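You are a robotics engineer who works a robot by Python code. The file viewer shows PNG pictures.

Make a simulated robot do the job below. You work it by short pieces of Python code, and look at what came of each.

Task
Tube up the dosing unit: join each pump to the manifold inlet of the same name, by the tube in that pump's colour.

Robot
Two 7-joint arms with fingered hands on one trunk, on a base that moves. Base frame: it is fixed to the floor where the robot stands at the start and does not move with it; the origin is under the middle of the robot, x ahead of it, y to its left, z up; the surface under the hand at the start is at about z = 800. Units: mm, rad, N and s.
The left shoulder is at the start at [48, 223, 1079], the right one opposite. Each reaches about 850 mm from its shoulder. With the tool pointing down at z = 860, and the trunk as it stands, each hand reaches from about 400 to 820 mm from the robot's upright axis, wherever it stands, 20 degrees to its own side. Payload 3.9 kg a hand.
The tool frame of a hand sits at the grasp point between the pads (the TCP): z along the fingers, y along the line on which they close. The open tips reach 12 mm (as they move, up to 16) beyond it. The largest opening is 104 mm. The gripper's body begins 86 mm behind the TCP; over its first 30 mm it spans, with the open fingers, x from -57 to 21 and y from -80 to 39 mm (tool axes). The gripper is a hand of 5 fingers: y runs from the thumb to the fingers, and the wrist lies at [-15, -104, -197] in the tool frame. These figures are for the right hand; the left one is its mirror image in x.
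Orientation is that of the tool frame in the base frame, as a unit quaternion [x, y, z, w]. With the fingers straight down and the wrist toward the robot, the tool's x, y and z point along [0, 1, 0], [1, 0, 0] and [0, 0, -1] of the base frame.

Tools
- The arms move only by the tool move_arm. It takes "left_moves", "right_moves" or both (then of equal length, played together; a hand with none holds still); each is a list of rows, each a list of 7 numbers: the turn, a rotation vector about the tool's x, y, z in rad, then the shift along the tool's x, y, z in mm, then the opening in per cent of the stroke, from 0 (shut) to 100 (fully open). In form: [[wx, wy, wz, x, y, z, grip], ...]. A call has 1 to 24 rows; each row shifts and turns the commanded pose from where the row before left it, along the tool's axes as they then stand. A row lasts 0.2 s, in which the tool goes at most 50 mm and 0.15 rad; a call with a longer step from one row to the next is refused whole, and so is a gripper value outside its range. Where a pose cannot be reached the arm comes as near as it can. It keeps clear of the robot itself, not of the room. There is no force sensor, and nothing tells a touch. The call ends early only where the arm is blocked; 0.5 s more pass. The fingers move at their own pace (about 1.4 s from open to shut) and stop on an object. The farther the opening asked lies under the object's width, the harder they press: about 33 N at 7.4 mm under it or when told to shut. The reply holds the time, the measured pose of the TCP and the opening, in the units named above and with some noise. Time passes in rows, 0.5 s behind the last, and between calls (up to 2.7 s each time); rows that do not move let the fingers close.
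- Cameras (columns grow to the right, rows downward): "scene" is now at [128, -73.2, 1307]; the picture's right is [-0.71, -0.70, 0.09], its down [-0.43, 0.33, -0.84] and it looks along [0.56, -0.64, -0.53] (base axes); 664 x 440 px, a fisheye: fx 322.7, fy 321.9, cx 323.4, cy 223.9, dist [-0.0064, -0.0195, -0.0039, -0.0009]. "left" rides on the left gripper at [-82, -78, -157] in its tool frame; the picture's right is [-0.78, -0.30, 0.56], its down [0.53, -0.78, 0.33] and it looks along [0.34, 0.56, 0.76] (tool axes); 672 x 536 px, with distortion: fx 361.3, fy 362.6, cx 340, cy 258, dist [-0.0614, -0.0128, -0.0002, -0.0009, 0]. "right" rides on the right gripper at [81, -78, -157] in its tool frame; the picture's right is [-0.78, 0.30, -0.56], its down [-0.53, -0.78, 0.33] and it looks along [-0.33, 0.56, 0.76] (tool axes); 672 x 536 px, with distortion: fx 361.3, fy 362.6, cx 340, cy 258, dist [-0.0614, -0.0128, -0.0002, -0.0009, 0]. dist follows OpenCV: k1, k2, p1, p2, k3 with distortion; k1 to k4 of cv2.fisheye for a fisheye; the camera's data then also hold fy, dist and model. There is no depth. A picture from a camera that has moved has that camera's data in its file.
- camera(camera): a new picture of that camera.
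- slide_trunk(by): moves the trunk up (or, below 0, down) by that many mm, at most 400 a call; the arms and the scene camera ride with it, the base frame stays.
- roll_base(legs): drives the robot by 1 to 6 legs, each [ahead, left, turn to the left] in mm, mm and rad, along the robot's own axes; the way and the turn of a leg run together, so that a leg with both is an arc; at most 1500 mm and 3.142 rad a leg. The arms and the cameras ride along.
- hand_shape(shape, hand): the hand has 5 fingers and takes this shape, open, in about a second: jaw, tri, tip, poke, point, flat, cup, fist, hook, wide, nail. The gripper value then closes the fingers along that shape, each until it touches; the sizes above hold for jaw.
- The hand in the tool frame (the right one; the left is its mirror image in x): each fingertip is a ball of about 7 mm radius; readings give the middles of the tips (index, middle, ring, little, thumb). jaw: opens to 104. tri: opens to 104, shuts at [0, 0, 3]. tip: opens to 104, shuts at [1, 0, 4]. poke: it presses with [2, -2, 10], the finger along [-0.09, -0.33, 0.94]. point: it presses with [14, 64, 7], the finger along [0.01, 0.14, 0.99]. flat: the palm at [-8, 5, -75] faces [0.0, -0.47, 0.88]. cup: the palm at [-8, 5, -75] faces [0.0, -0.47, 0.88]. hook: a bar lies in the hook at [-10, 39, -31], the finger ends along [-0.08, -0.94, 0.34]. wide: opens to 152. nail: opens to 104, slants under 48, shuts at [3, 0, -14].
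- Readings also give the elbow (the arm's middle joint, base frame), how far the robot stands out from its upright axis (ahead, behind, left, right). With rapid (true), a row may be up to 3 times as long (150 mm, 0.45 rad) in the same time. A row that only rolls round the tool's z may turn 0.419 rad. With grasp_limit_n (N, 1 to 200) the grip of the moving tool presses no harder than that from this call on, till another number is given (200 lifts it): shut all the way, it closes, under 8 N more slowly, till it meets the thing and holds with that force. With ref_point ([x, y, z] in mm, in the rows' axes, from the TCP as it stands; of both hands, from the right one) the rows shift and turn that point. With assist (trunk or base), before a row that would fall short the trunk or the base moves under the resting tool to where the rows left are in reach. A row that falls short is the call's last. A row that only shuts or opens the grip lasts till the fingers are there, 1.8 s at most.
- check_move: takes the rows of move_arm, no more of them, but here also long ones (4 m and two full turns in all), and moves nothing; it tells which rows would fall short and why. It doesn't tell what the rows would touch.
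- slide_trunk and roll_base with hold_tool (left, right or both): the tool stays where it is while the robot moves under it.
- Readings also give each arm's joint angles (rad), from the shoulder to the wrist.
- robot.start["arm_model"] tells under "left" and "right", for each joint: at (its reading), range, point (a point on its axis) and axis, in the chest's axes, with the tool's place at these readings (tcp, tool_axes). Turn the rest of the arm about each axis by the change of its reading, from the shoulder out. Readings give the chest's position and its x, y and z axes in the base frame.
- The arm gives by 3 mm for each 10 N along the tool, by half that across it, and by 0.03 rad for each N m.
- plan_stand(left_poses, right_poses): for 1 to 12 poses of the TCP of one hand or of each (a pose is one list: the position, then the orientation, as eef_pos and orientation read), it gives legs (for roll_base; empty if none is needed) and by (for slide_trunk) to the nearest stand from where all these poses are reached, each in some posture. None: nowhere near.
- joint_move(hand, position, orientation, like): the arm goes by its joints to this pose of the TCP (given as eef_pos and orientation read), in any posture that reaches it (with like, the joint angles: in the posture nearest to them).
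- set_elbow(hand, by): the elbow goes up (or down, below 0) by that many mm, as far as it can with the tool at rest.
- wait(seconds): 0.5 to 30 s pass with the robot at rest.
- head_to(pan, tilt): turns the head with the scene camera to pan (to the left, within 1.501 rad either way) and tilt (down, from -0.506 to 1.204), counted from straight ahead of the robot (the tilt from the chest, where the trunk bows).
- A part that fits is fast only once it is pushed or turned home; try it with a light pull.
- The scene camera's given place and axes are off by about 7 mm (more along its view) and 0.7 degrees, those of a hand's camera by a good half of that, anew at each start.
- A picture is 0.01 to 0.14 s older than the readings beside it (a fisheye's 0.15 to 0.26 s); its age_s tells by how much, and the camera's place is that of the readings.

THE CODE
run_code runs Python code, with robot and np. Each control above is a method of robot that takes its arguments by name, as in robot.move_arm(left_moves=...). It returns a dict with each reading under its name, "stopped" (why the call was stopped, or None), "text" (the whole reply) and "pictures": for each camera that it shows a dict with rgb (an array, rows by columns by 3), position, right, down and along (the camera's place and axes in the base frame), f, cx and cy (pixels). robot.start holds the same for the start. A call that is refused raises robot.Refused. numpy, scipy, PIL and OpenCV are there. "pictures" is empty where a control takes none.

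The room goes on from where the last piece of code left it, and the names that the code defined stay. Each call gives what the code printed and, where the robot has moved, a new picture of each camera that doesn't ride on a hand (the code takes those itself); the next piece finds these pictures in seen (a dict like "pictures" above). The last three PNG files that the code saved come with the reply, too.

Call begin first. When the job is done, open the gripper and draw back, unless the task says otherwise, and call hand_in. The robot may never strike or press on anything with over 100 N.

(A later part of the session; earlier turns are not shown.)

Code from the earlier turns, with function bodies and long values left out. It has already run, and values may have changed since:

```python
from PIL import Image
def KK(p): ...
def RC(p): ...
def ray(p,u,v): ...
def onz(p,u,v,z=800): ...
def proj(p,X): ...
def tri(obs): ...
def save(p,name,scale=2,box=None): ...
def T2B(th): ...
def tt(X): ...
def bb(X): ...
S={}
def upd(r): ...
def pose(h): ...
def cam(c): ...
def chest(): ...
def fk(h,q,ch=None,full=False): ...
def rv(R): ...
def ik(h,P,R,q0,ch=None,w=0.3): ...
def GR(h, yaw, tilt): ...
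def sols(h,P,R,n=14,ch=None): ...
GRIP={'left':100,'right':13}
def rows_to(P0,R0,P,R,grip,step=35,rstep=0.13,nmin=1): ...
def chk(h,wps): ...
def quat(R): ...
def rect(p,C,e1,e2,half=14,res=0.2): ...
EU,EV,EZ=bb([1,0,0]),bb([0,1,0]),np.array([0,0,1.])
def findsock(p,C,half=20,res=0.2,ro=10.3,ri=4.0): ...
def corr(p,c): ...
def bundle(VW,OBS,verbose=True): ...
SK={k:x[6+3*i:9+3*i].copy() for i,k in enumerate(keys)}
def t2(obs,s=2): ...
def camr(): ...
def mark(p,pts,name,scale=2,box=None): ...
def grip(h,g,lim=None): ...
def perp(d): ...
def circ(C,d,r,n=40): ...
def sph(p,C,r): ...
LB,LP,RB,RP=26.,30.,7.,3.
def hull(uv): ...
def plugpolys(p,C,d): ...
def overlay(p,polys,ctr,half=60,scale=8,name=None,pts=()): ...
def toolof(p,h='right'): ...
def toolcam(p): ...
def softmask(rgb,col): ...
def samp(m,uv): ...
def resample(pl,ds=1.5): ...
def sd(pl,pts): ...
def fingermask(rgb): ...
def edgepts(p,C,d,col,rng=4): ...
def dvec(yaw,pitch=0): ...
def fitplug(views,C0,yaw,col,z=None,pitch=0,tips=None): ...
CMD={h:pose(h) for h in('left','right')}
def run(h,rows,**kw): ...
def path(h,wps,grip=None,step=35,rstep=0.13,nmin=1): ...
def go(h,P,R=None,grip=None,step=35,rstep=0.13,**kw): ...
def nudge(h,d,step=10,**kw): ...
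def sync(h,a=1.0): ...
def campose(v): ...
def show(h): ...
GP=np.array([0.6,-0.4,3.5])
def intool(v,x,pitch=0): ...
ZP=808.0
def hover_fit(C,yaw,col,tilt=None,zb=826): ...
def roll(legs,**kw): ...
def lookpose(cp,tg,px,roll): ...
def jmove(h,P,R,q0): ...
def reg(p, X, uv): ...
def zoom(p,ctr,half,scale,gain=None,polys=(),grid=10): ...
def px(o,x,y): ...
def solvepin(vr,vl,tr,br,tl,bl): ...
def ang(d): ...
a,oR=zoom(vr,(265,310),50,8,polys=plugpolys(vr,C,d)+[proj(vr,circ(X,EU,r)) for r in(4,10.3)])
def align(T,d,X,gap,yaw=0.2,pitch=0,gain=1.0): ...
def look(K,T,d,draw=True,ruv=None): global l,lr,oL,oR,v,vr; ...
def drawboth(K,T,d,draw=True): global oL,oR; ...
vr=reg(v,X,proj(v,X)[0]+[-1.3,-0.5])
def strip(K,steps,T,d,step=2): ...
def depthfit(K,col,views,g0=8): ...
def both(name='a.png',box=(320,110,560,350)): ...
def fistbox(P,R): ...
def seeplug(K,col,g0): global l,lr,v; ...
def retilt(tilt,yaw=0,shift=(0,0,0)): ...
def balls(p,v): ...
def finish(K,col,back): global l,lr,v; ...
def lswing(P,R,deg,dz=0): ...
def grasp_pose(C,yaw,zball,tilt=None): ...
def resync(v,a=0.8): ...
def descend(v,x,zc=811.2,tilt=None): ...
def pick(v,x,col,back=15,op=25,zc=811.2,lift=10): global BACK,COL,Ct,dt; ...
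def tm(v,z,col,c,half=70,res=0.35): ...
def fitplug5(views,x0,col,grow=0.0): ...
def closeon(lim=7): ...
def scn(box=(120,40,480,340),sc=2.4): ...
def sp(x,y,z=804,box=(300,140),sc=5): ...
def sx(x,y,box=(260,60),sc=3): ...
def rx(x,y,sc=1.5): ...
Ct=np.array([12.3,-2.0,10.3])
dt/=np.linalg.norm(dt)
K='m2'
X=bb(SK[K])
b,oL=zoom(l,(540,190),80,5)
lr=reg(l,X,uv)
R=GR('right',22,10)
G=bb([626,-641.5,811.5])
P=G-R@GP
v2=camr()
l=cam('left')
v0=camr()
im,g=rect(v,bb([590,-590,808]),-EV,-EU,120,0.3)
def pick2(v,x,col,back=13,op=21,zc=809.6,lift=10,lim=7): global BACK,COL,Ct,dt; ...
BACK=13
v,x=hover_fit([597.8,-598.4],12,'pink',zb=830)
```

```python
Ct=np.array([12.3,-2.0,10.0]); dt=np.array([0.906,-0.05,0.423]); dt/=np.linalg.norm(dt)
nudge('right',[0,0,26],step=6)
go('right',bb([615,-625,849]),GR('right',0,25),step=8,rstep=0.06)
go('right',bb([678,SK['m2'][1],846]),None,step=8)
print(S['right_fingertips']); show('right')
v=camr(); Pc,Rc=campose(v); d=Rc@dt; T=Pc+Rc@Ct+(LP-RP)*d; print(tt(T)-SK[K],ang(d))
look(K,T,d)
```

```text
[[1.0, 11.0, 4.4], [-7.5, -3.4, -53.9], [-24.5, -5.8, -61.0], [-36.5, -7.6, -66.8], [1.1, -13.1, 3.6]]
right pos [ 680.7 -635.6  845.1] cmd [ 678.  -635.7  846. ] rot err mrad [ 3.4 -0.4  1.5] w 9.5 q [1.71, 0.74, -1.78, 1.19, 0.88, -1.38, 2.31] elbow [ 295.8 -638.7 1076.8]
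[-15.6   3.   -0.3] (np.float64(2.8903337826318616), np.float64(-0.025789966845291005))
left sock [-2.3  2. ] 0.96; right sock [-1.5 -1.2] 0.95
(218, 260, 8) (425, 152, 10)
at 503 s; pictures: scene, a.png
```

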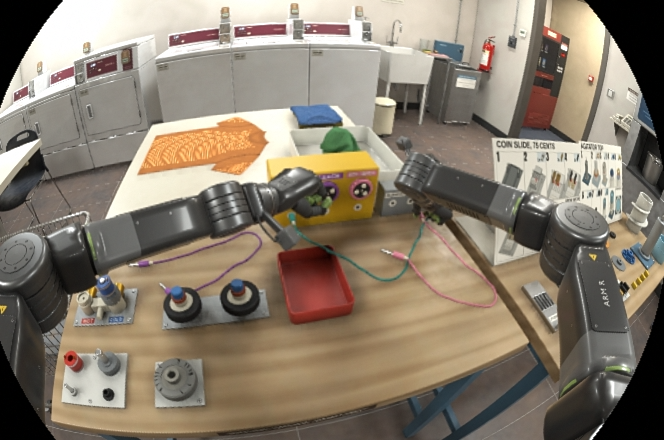

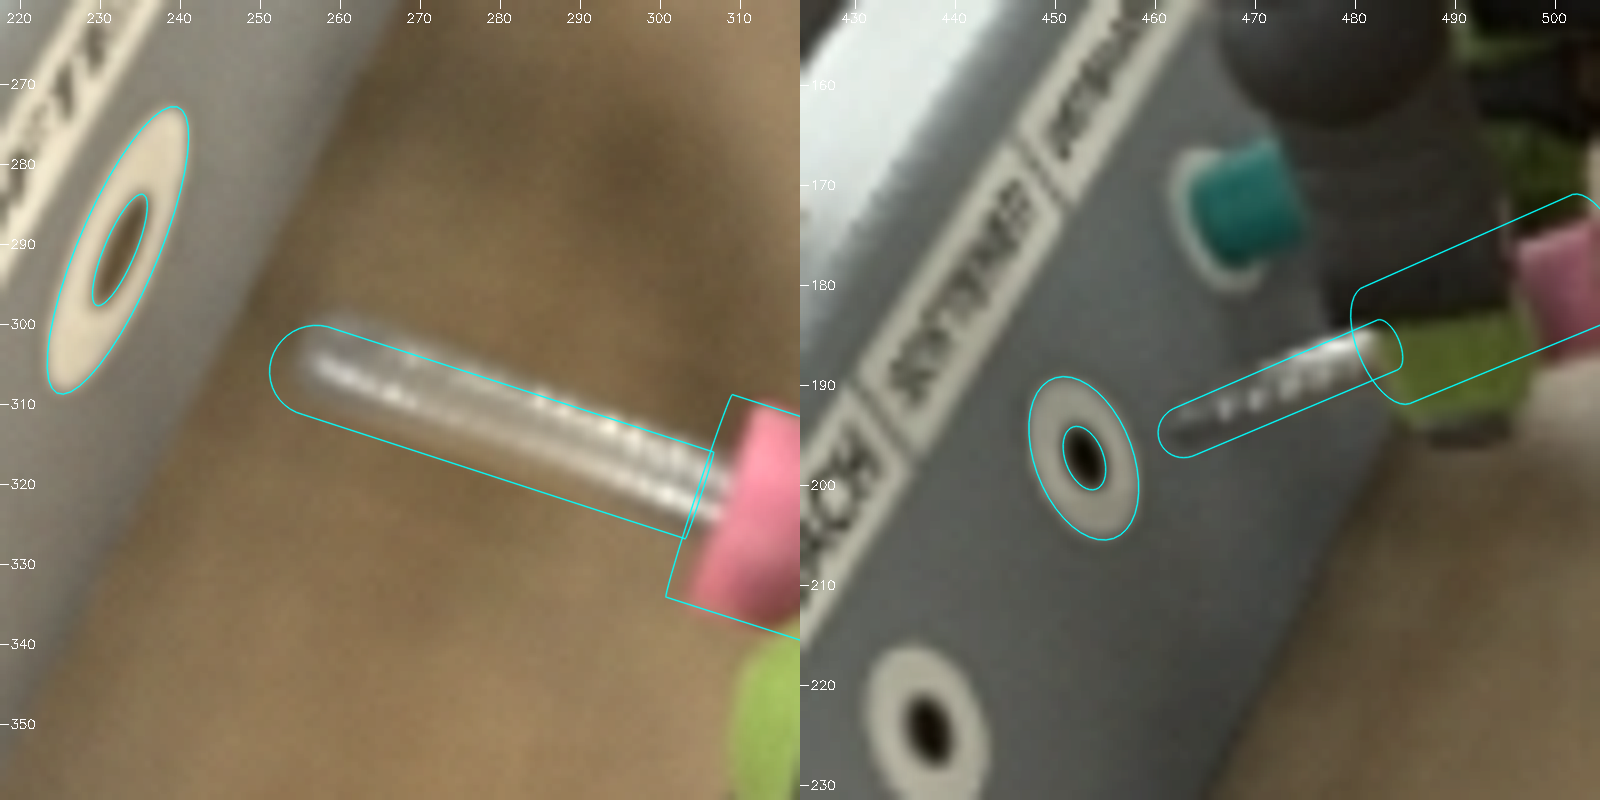

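```python
T,d,e=solvepin(vr,lr,px(oR,342,355),px(oR,722,498),px(oL,402,421),px(oL,582,347)); print(tt(T)-SK[K],ang(d),e)
T,d=align(T,d,X,7,gain=0.7); upd(robot.wait(seconds=0.5)); look(K,T,d)
```

```text
[-16.8   0.9  -0.9] (np.float64(-0.1358120743390487), np.float64(-0.5583176640640513)) [0.13939911832844618, 0.13939911832832877]
left sock [-2.4  1.7] 0.86; right sock [-2.3  0.6] 0.93
(218, 260, 8) (425, 152, 10)
at 504 s; pictures: scene, a.png
```

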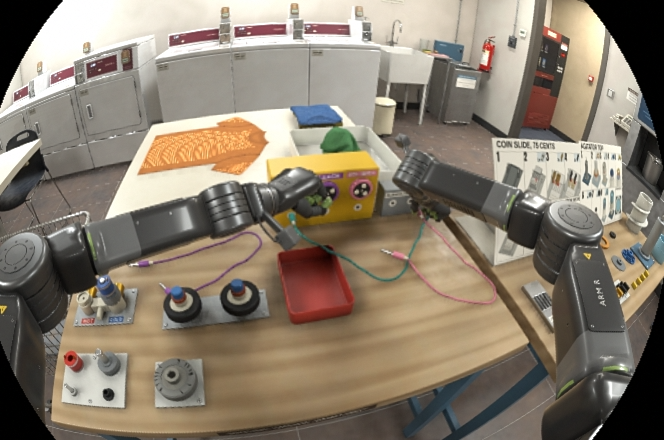

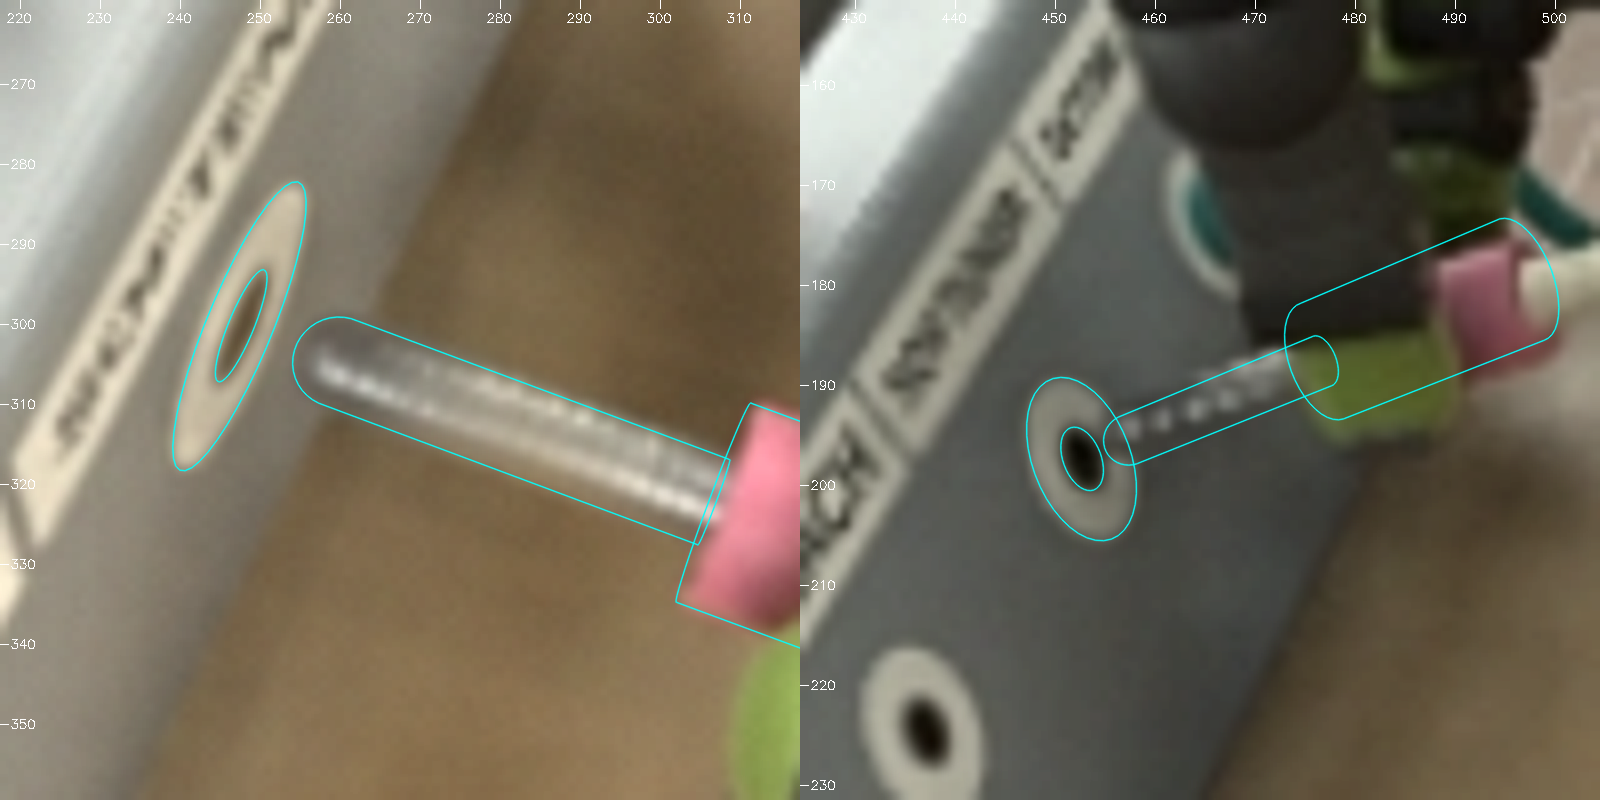

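```python
def strip2(K,steps,T,step=2):
    X=bb(SK[K]); A=[];B=[]
    for s_ in steps:
        s3=np.array([s_,0,0.]) if np.isscalar(s_) else np.array(s_,float)
        if np.any(s3): nudge('right',s3,step=step)
        T=T+s3[0]*EU; v=camr(); l=cam('left'); f=np.array(S['right_fingertips'])
        print('depth cmd %.1f'%((T-X)@EU+RP),'tcp',tt(campose(v)[0]),tt(pose('right')[0]),'cmd',tt(CMD['right'][0]),f[0],f[4])
        a=zoom(v,(300,318),60,5,grid=20)[0][100:500]; A.append(a); B.append(zoom(l,proj(lr,X-14*EU)[0],30,10)[0][100:500])
    Image.fromarray(np.vstack([np.hstack(A),np.hstack(B)])).save('a.png'); return T
T=strip2(K,[4,3],T)
```

```text
depth cmd 0.0 tcp [ 691.8 -637.9  846.4] [ 693.4 -635.7  844.8] cmd [ 691.7 -636.9  846.6] [ 1.  11.   4.4] [  1.1 -13.1   3.6]
depth cmd 3.0 tcp [ 695.1 -637.5  847. ] [ 696.5 -637.5  846.8] cmd [ 694.7 -636.9  846.6] [ 1.  11.   4.4] [  1.1 -13.1   3.6]
at 506 s; pictures: scene, a.png
```

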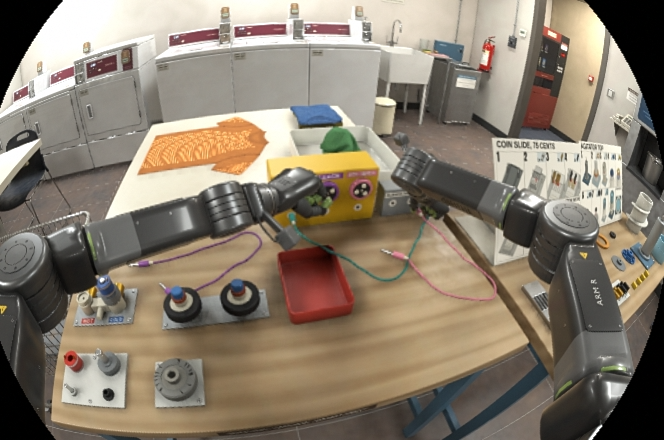

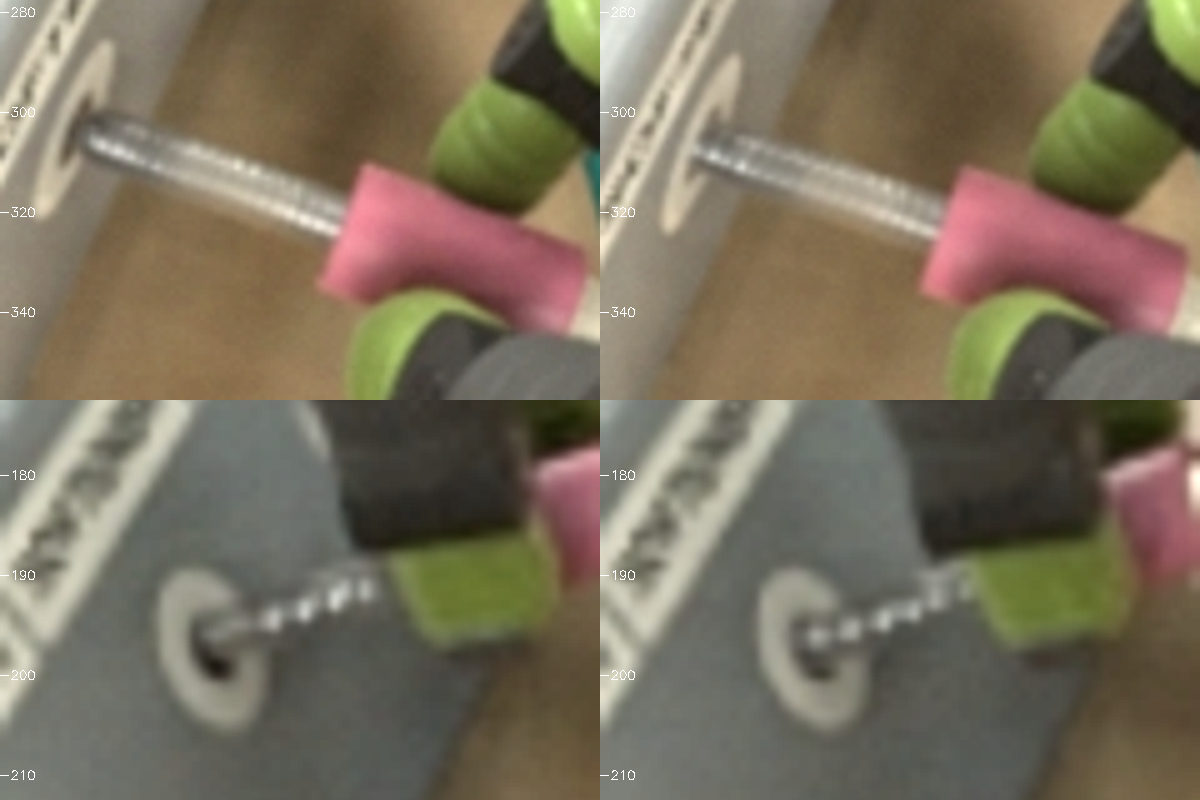

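```python
T=strip2(K,[[0.5,1.4,-0.5],2.5],T)
```

```text
depth cmd 3.5 tcp [ 695.7 -637.4  847. ] [ 696.8 -635.9  846.1] cmd [ 695.2 -635.5  846.1] [ 1.  11.   4.4] [  1.1 -13.1   3.6]
depth cmd 6.0 tcp [ 697.4 -635.7  844.9] [ 699.8 -635.3  844.2] cmd [ 697.7 -635.5  846.1] [ 1.  11.   4.4] [  1.1 -13.1   3.6]
at 507 s; pictures: scene, a.png
```

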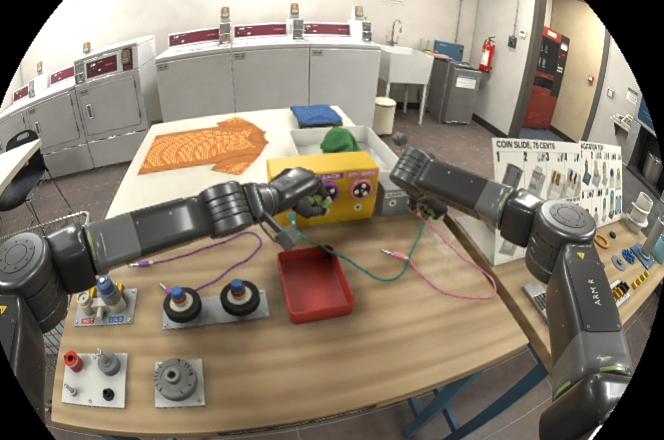

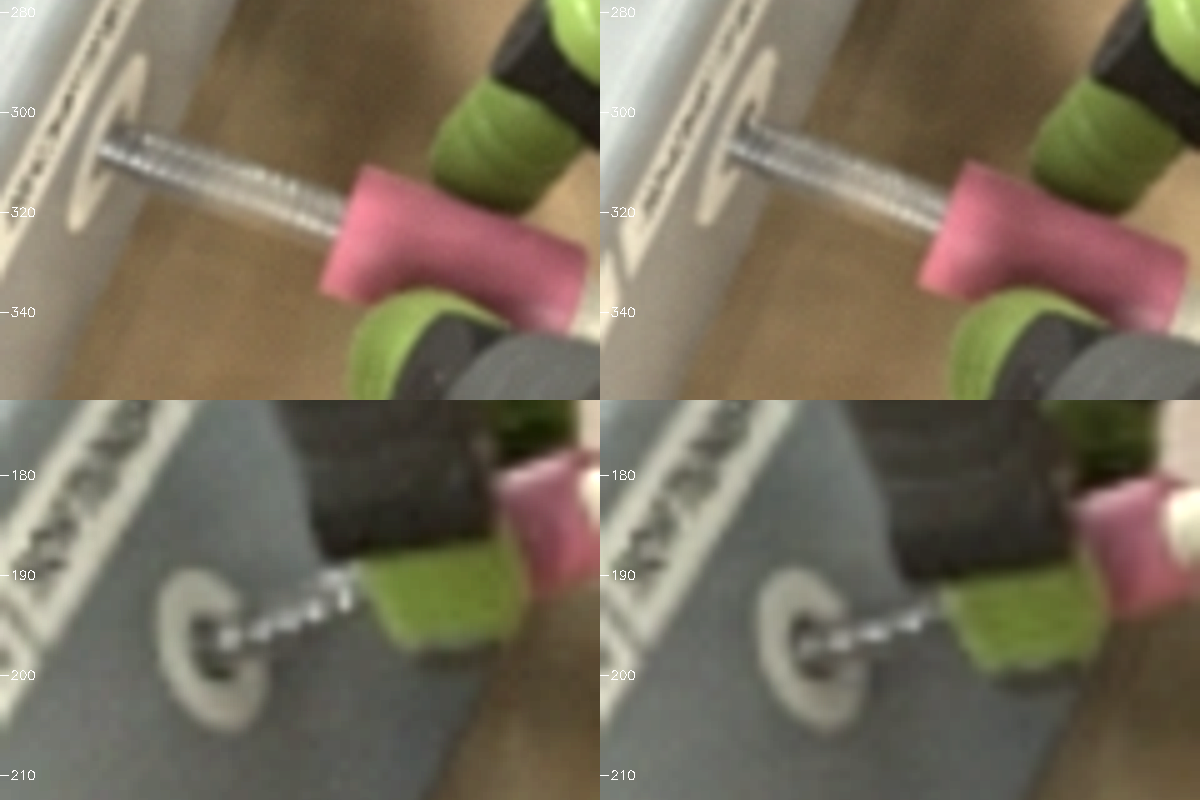

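```python
T=strip2(K,[[3,-0.2,0.6],3],T)
```

```text
depth cmd 9.0 tcp [ 701.2 -637.2  846.2] [ 703.7 -636.5  846. ] cmd [ 700.7 -635.7  846.7] [ 1.  11.   4.4] [  1.1 -13.1   3.6]
depth cmd 12.0 tcp [ 702.7 -638.1  846.2] [ 704.4 -636.6  845.9] cmd [ 703.7 -635.7  846.7] [ 1.  11.   4.4] [ -0.6 -12.5   3.6]
at 509 s; pictures: scene, a.png
```

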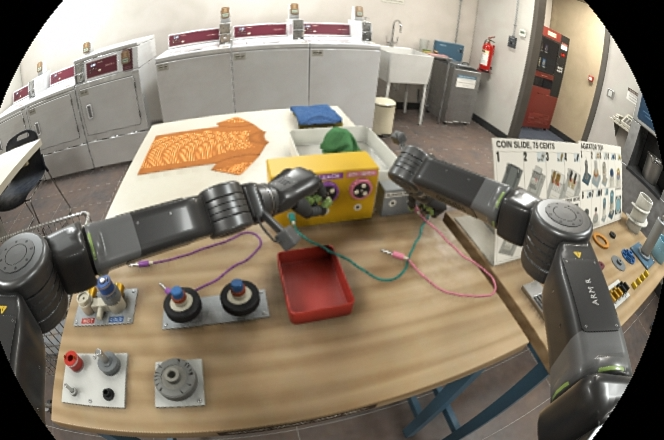

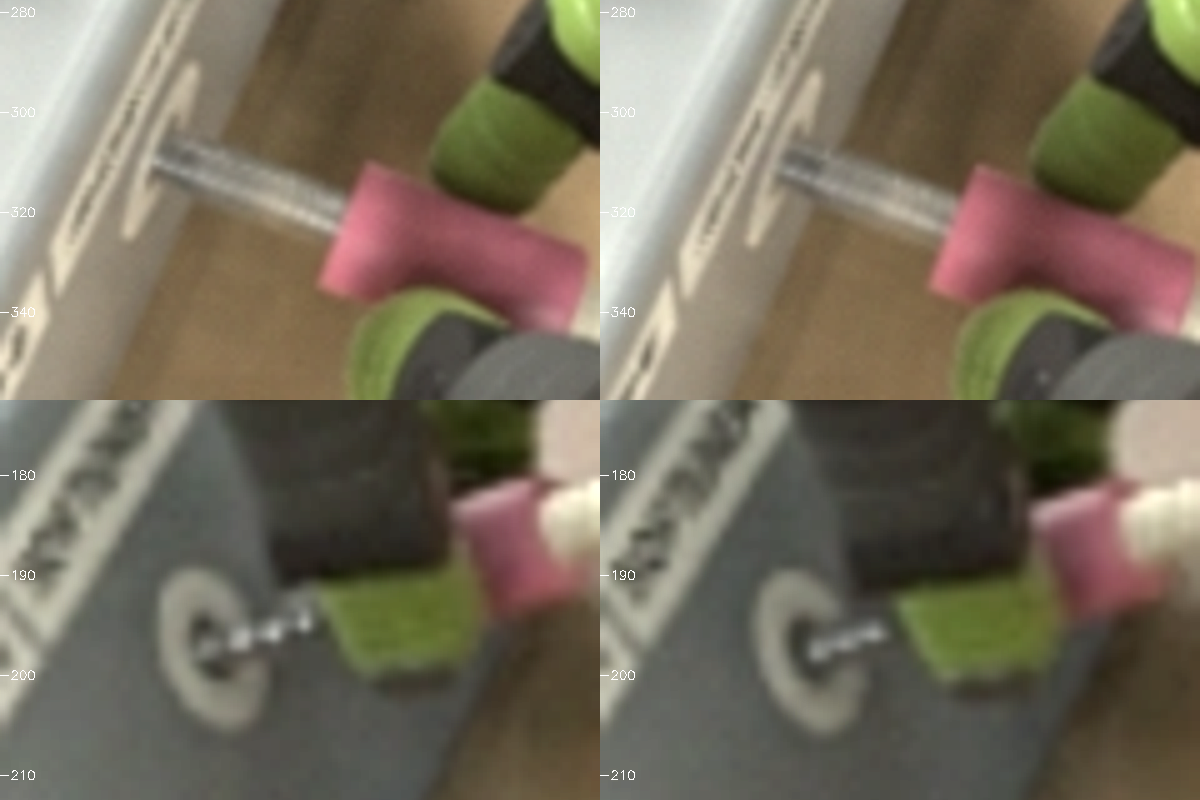

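```python
T=strip2(K,[[0.5,1.6,0],2.5],T)
```

```text
depth cmd 12.5 tcp [ 704.3 -635.3  845.6] [ 705.4 -635.1  847.1] cmd [ 704.2 -634.1  846.7] [ 1.  11.   4.4] [  1.5 -11.8   2.3]
depth cmd 15.0 tcp [ 704.6 -635.8  847.5] [ 706.9 -634.9  846.5] cmd [ 706.7 -634.1  846.7] [ 1.  11.   4.4] [  0.6 -12.    3.4]
at 511 s; pictures: scene, a.png
```

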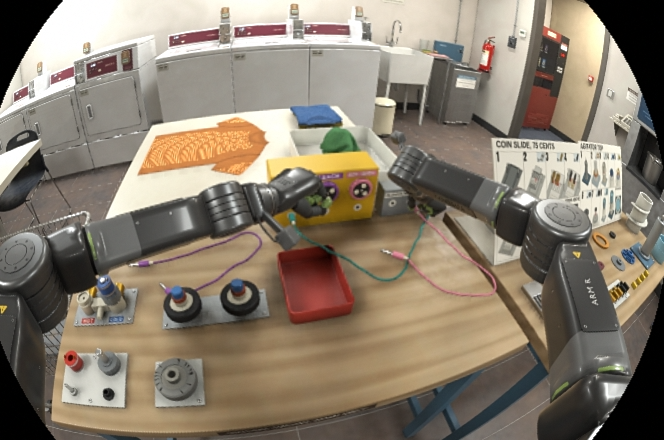

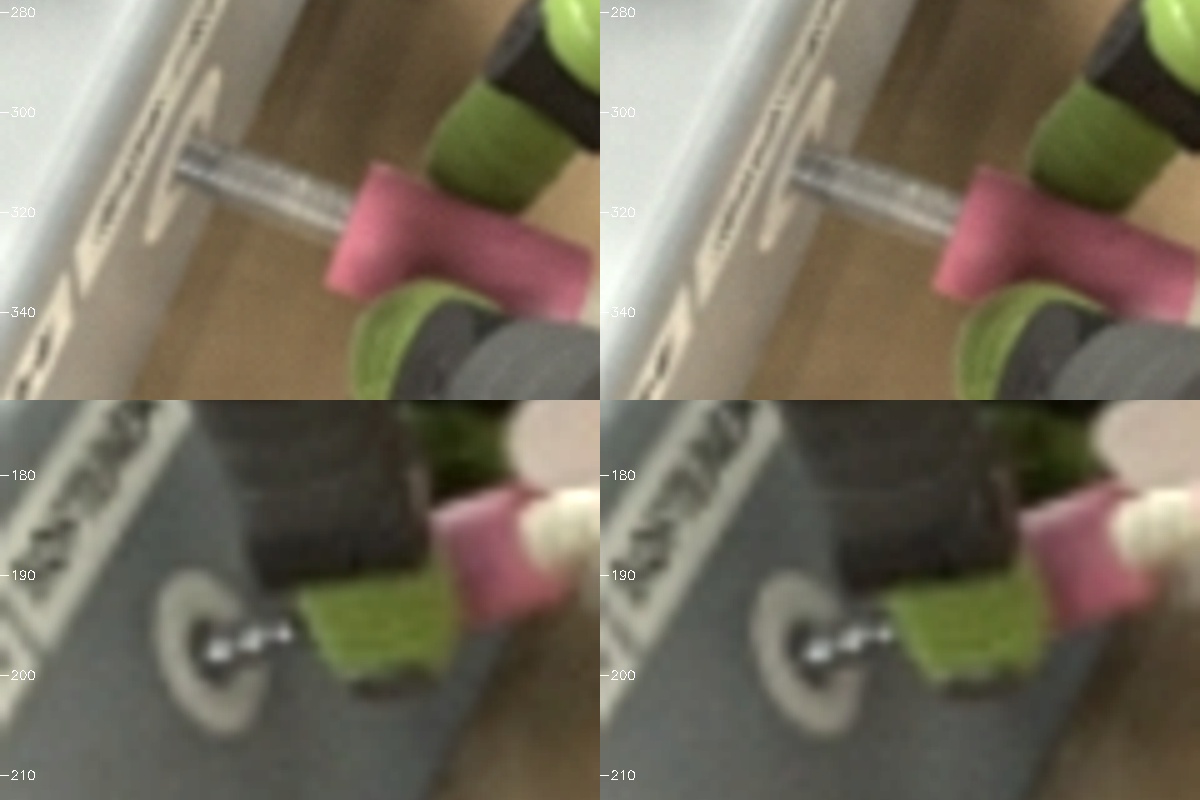

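```python
v=camr(); l=cam('left')
uv,sc,_=findsock(l,X); lr=reg(l,X,uv) if sc>0.6 else l; print(sc,uv-proj(l,X)[0])
def axisview(K,gap):
    X=bb(SK[K]); C=X-gap*EU
    a=zoom(v,(315,322),50,8,polys=plugpolys(v,C,EU)+[proj(v,circ(X,EU,r)) for r in(4,10.3)])[0]
    b=zoom(lr,proj(lr,X-24*EU)[0],33,12,polys=plugpolys(lr,C,EU)+[proj(lr,circ(X,EU,r)) for r in(4,10.3)])[0]
    Image.fromarray(np.hstack([a[:792],b])).save('a.png')
axisview(K,19)
```

```text
0.65444225 [-2.7  2.1]
at 511 s; pictures: a.png
```

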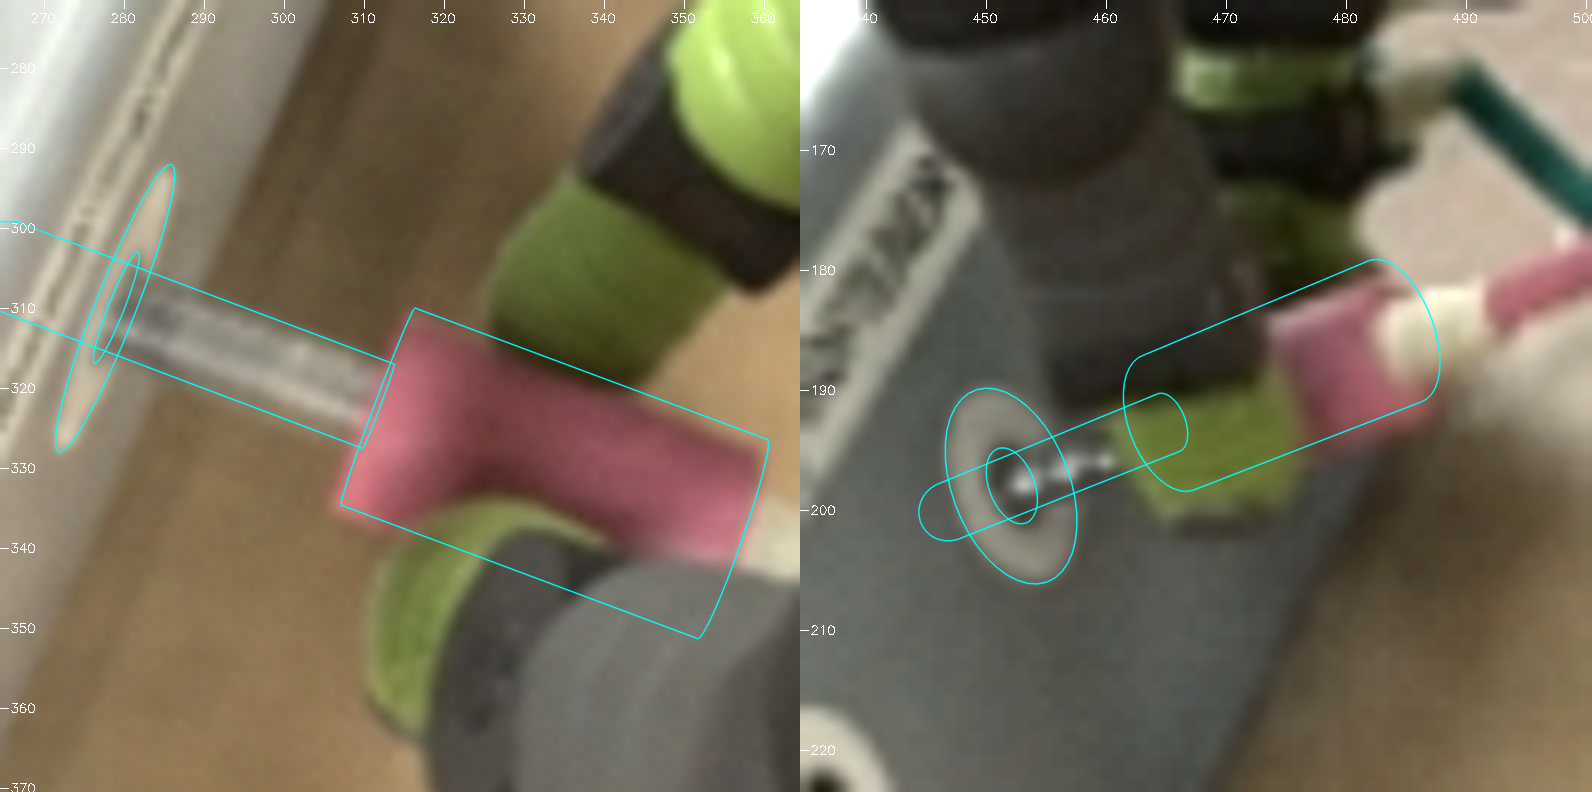

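```python
T=strip2(K,[[-1,-0.3,2.0],3],T)
```

```text
depth cmd 14.0 tcp [ 704.7 -635.4  847.7] [ 706.8 -633.9  847.9] cmd [ 705.7 -634.4  848.7] [ 1.  11.   4.4] [  0.9 -12.1   3.1]
depth cmd 17.0 tcp [ 706.3 -635.3  847.2] [ 708.9 -634.1  847.3] cmd [ 708.7 -634.4  848.7] [ 1.  11.   4.4] [  0.9 -12.1   3.1]
at 512 s; pictures: scene, a.png
```

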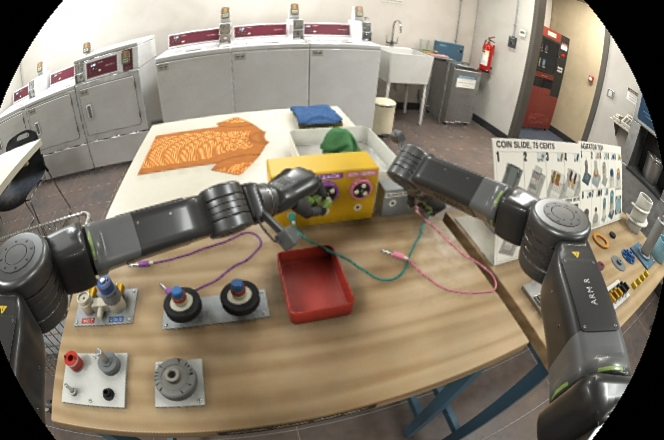

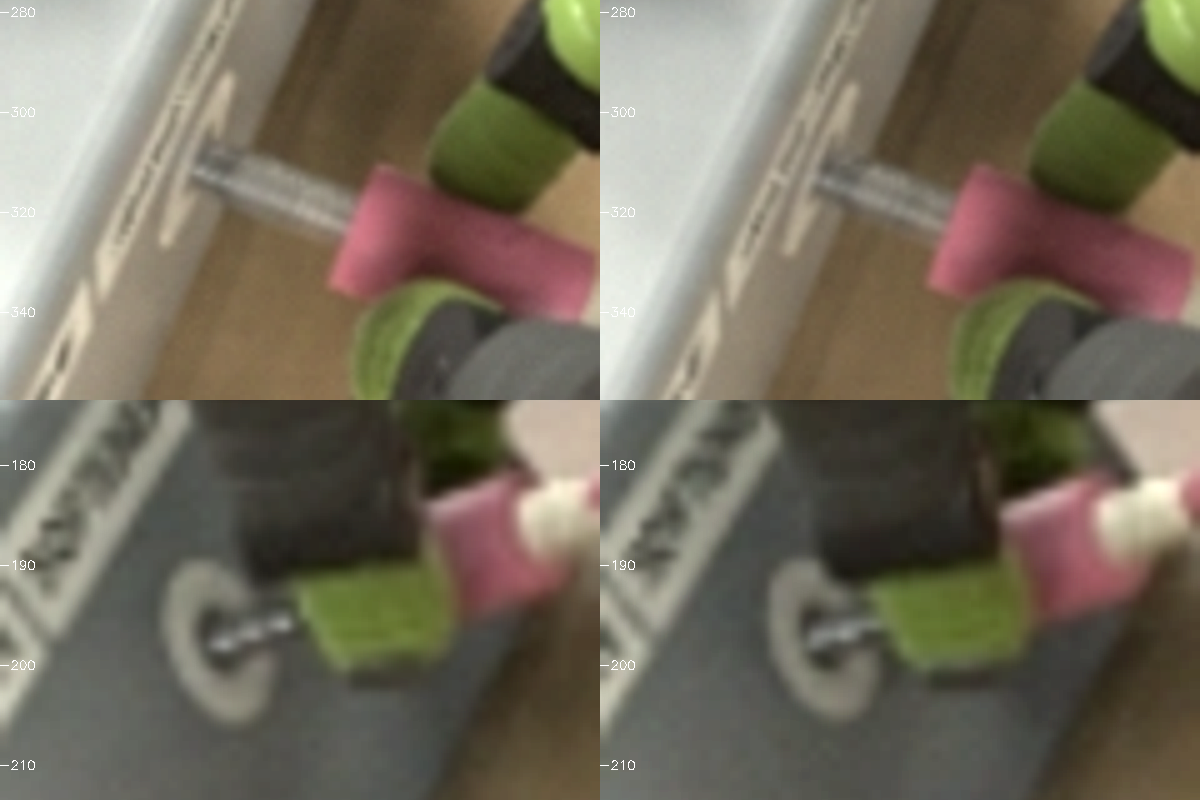

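```python
T=strip2(K,[[2.5,0,0.2],2.5],T)
```

```text
depth cmd 19.5 tcp [ 709.  -634.6  848.5] [ 711.3 -634.8  848.3] cmd [ 711.2 -634.4  848.9] [ 1.  11.   4.4] [  0.9 -12.1   3.1]
depth cmd 22.0 tcp [ 710.8 -636.6  847.9] [ 713.6 -635.2  847.5] cmd [ 713.7 -634.4  848.9] [ 1.  11.   4.4] [  0.1 -12.2   2.8]
at 514 s; pictures: scene, a.png
```

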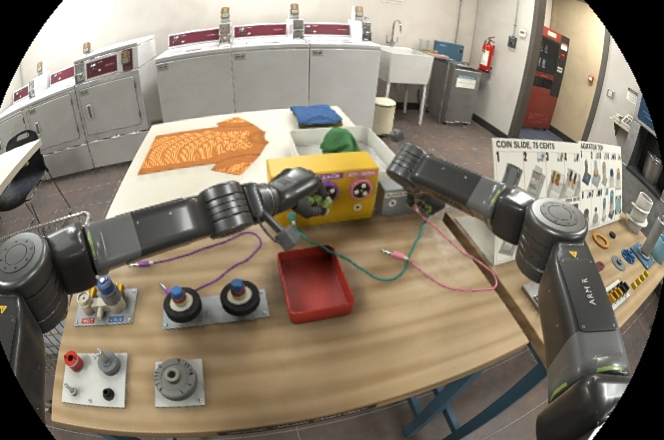

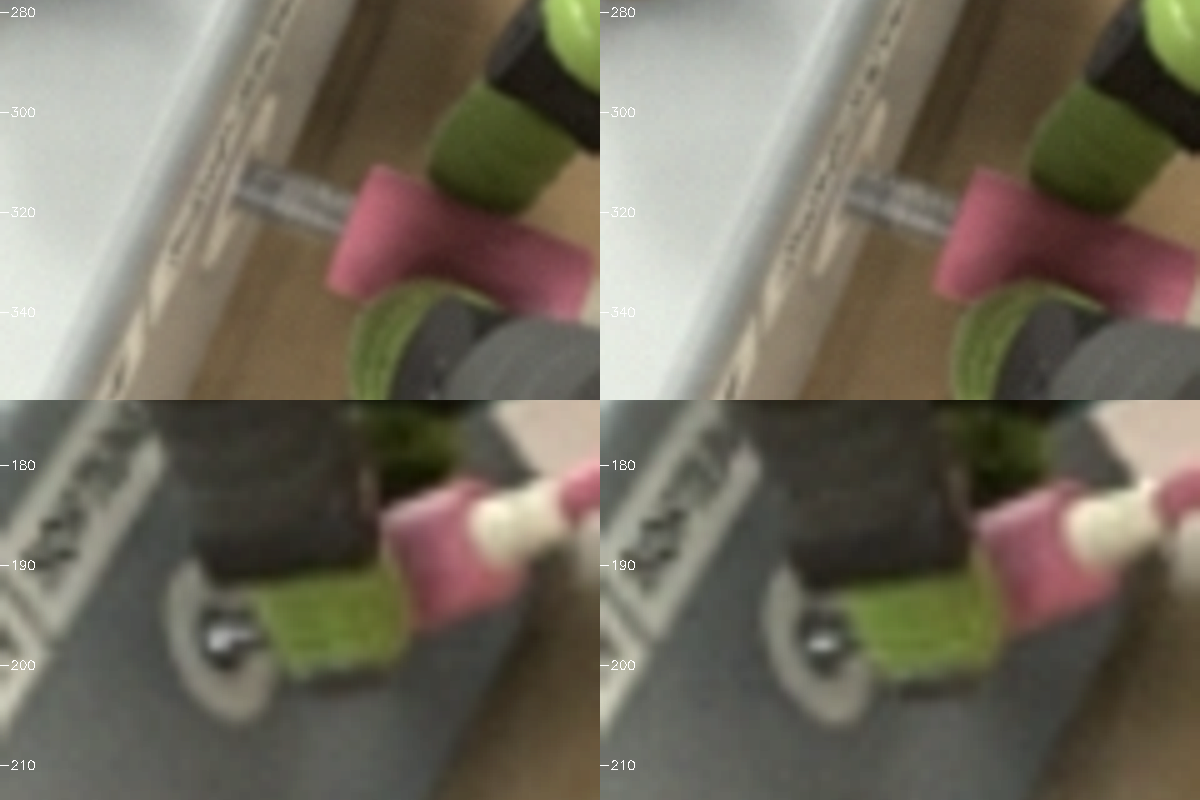

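```python
nudge('right',[-3,0,-1],step=2); grip('right',24)
x=seeplug(K,'pink',12); show('right')
print('ball mid',tt(campose(v)[0]+campose(v)[1]@GP), 'cmd',tt(CMD['right'][0]+CMD['right'][1]@GP))
```

```text
width 22.1 [[-0.6, 20.4, 3.9], [-8.8, -4.0, -47.4], [-25.3, -7.3, -55.9], [-36.0, -8.4, -61.8], [0.5, -19.9, 2.7]]
fit [ 724.2 -634.4  842.    -0.9] n [76] rms 0.56 mean -0.33
front centre rel socket [-12.2   1.3  -0. ] yaw -0.9 in tool [10.1  0.2 10.8]  balls behind front: 11.7
right pos [ 712.1 -635.3  847.9] cmd [ 710.7 -634.4  847.9] rot err mrad [ 2.  -0.4 -0.4] w 22.1 q [1.68, 0.64, -1.74, 0.98, 0.88, -1.33, 2.22] elbow [ 322.6 -609.8 1070.9]
ball mid [ 712.5 -633.9  844.5] cmd [ 712.8 -634.   845. ]
at 516 s; pictures: scene, a.png
```

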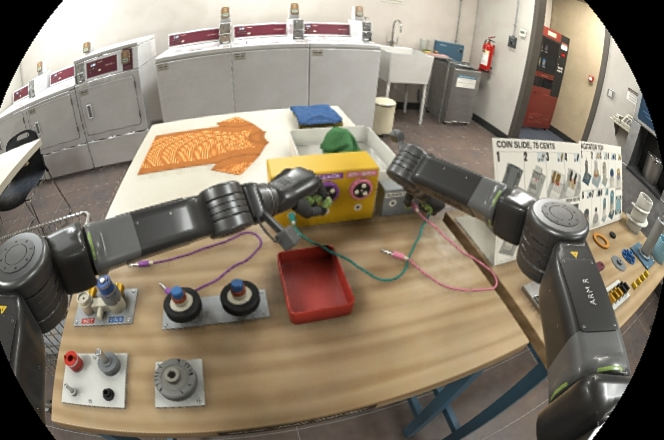

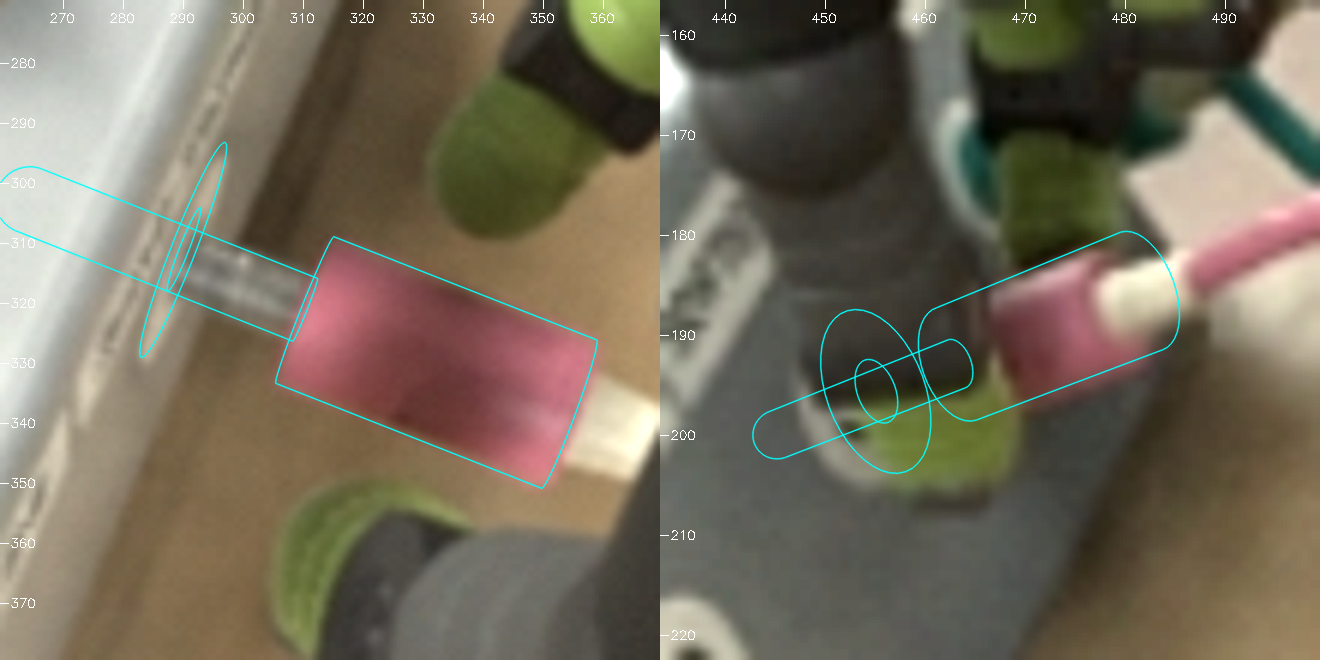

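```python
retilt(45,0,(-9,-0.5,-3.2))
x=seeplug(K,'pink',12); show('right')
print('ball mid',tt(campose(v)[0]+campose(v)[1]@GP), 'cmd',tt(CMD['right'][0]+CMD['right'][1]@GP))
```

```text
fit [ 724.4 -634.7  842.     0.6] n [61] rms 0.81 mean 0.64
front centre rel socket [-12.   1.   0.] yaw 0.6 in tool [15.9 -0.7 18. ]  balls behind front: 21.1
right pos [ 701.8 -635.2  843.1] cmd [ 700.9 -634.9  843.9] rot err mrad [ 1.7 -0.8  3. ] w 22.1 q [1.62, 0.81, -1.78, 1.32, 0.56, -1.22, 2.7] elbow [ 286.1 -653.9 1058. ]
ball mid [ 703.3 -635.   841.5] cmd [ 703.8 -634.5  841.8]
at 517 s; pictures: scene, a.png
```

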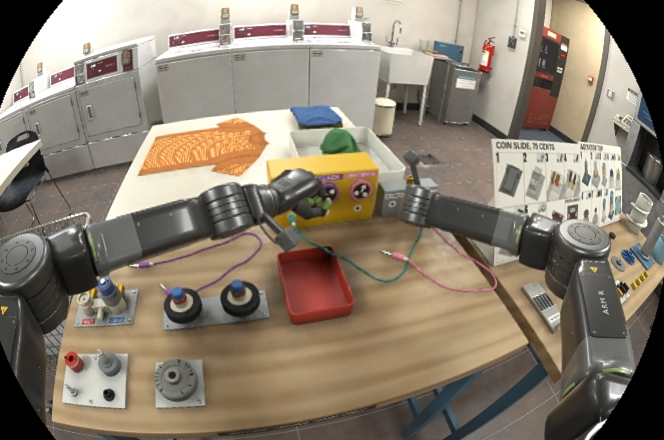

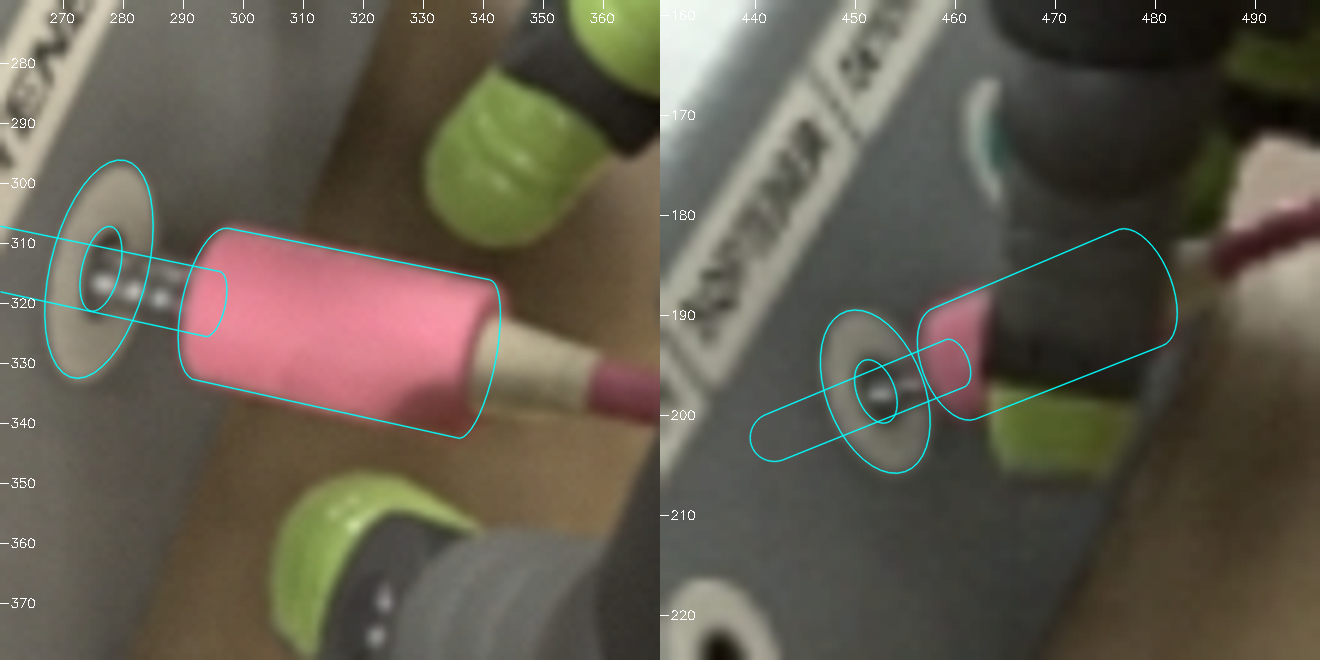

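```python
nudge('right',[1.5,0,0],step=2)
grip('right',0,30); upd(robot.wait(seconds=0.5))
T=X+(18-RP)*EU
T=strip2(K,[0,4,4],T)
```

```text
width 1.0 [[0.8, 11.7, 5.1], [-8.5, -2.8, -55.3], [-24.9, -6.1, -63.5], [-36.3, -7.7, -68.1], [1.4, -11.0, 3.5]]
depth cmd 18.0 tcp [ 702.3 -635.5  844.2] [ 702.5 -635.6  844.6] cmd [ 702.4 -634.9  843.9] [ 0.8 11.7  5.1] [  1.4 -11.    3.5]
depth cmd 22.0 tcp [ 703.9 -635.7  844.8] [ 703.6 -634.5  844.8] cmd [ 706.4 -634.9  843.9] [ 0.8 11.7  5.1] [ -0.3 -11.1   3.1]
depth cmd 26.0 tcp [ 704.9 -637.2  844.7] [ 706.7 -635.7  843.5] cmd [ 710.4 -634.9  843.9] [ 0.8 11.7  5.1] [-1.5 -9.3  2.8]
at 522 s; pictures: scene, a.png
```

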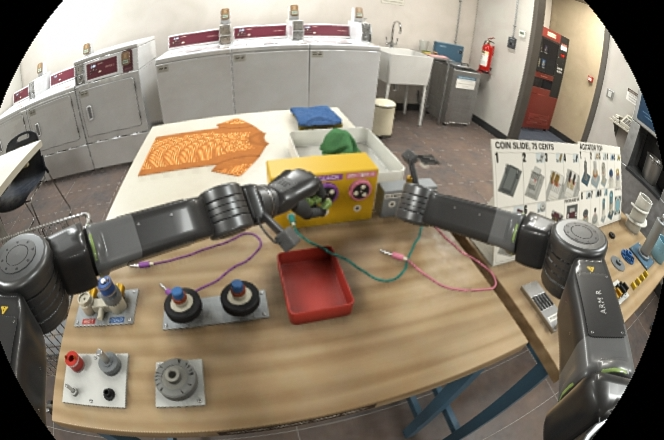

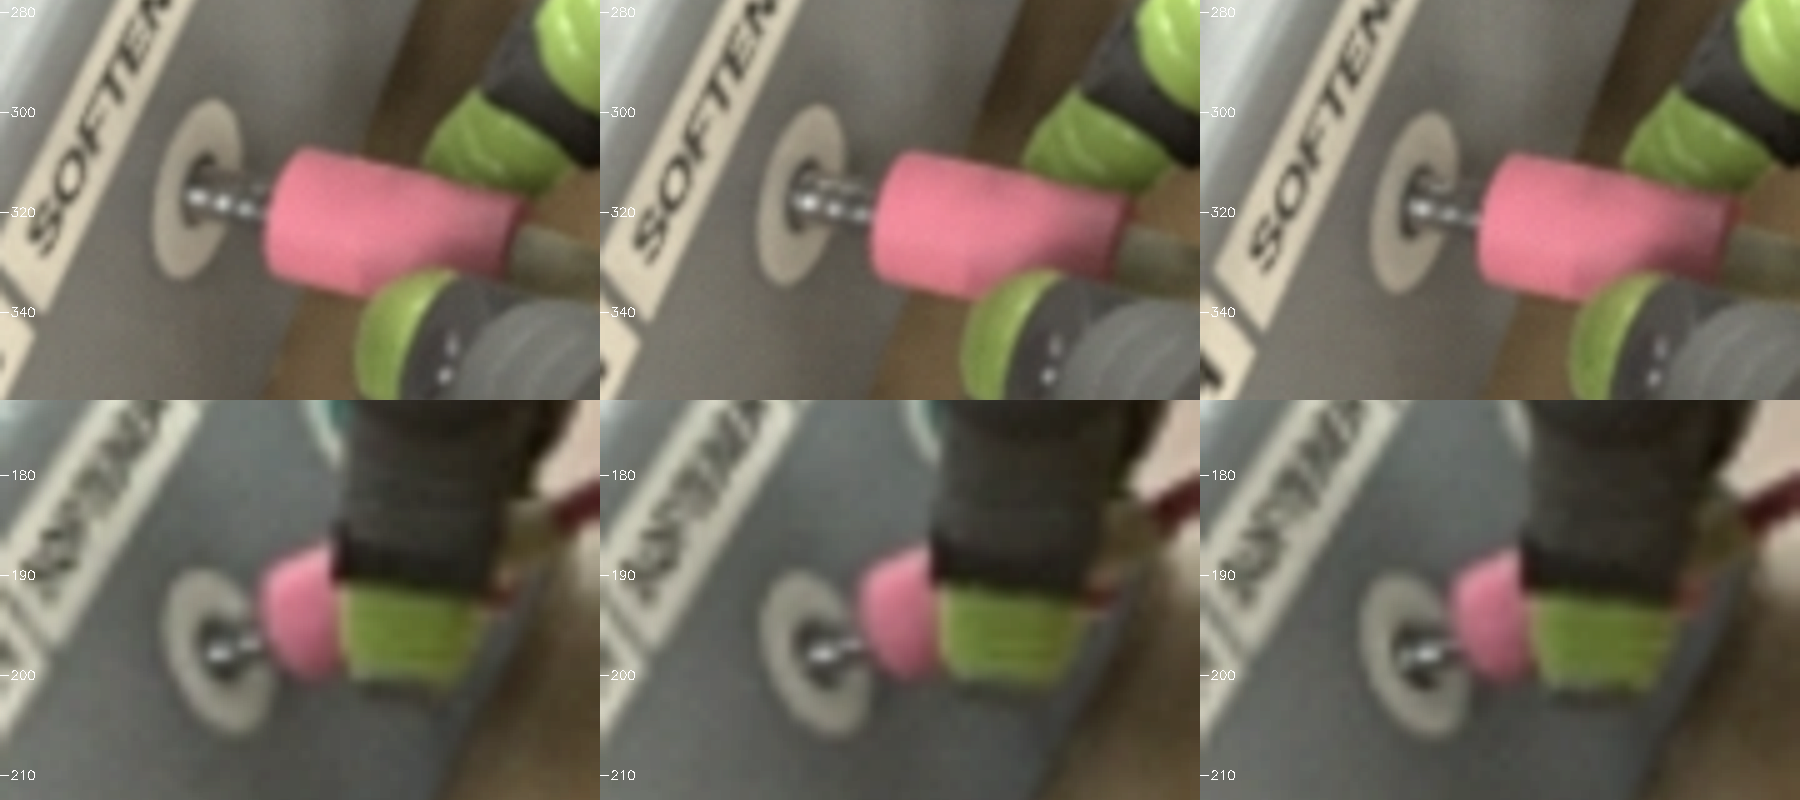

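```python
T=strip2(K,[[4,0.8,0],[4,0.4,0],4],T)
```

```text
depth cmd 30.0 tcp [ 710.4 -635.9  844.2] [ 711.7 -635.2  843. ] cmd [ 714.4 -634.1  843.9] [ 0.8 11.7  5.1] [-1.5 -9.3  2.8]
depth cmd 34.0 tcp [ 713.2 -634.9  845.5] [ 715.1 -634.6  844.4] cmd [ 718.4 -633.7  843.9] [ 0.3 12.5  5.3] [-1.5 -9.3  2.8]
depth cmd 38.0 tcp [ 716.6 -634.9  844.1] [ 716.7 -635.   843.1] cmd [ 722.4 -633.7  843.9] [ 1.3 11.4  5.6] [-1.5 -9.3  2.8]
at 525 s; pictures: scene, a.png
```

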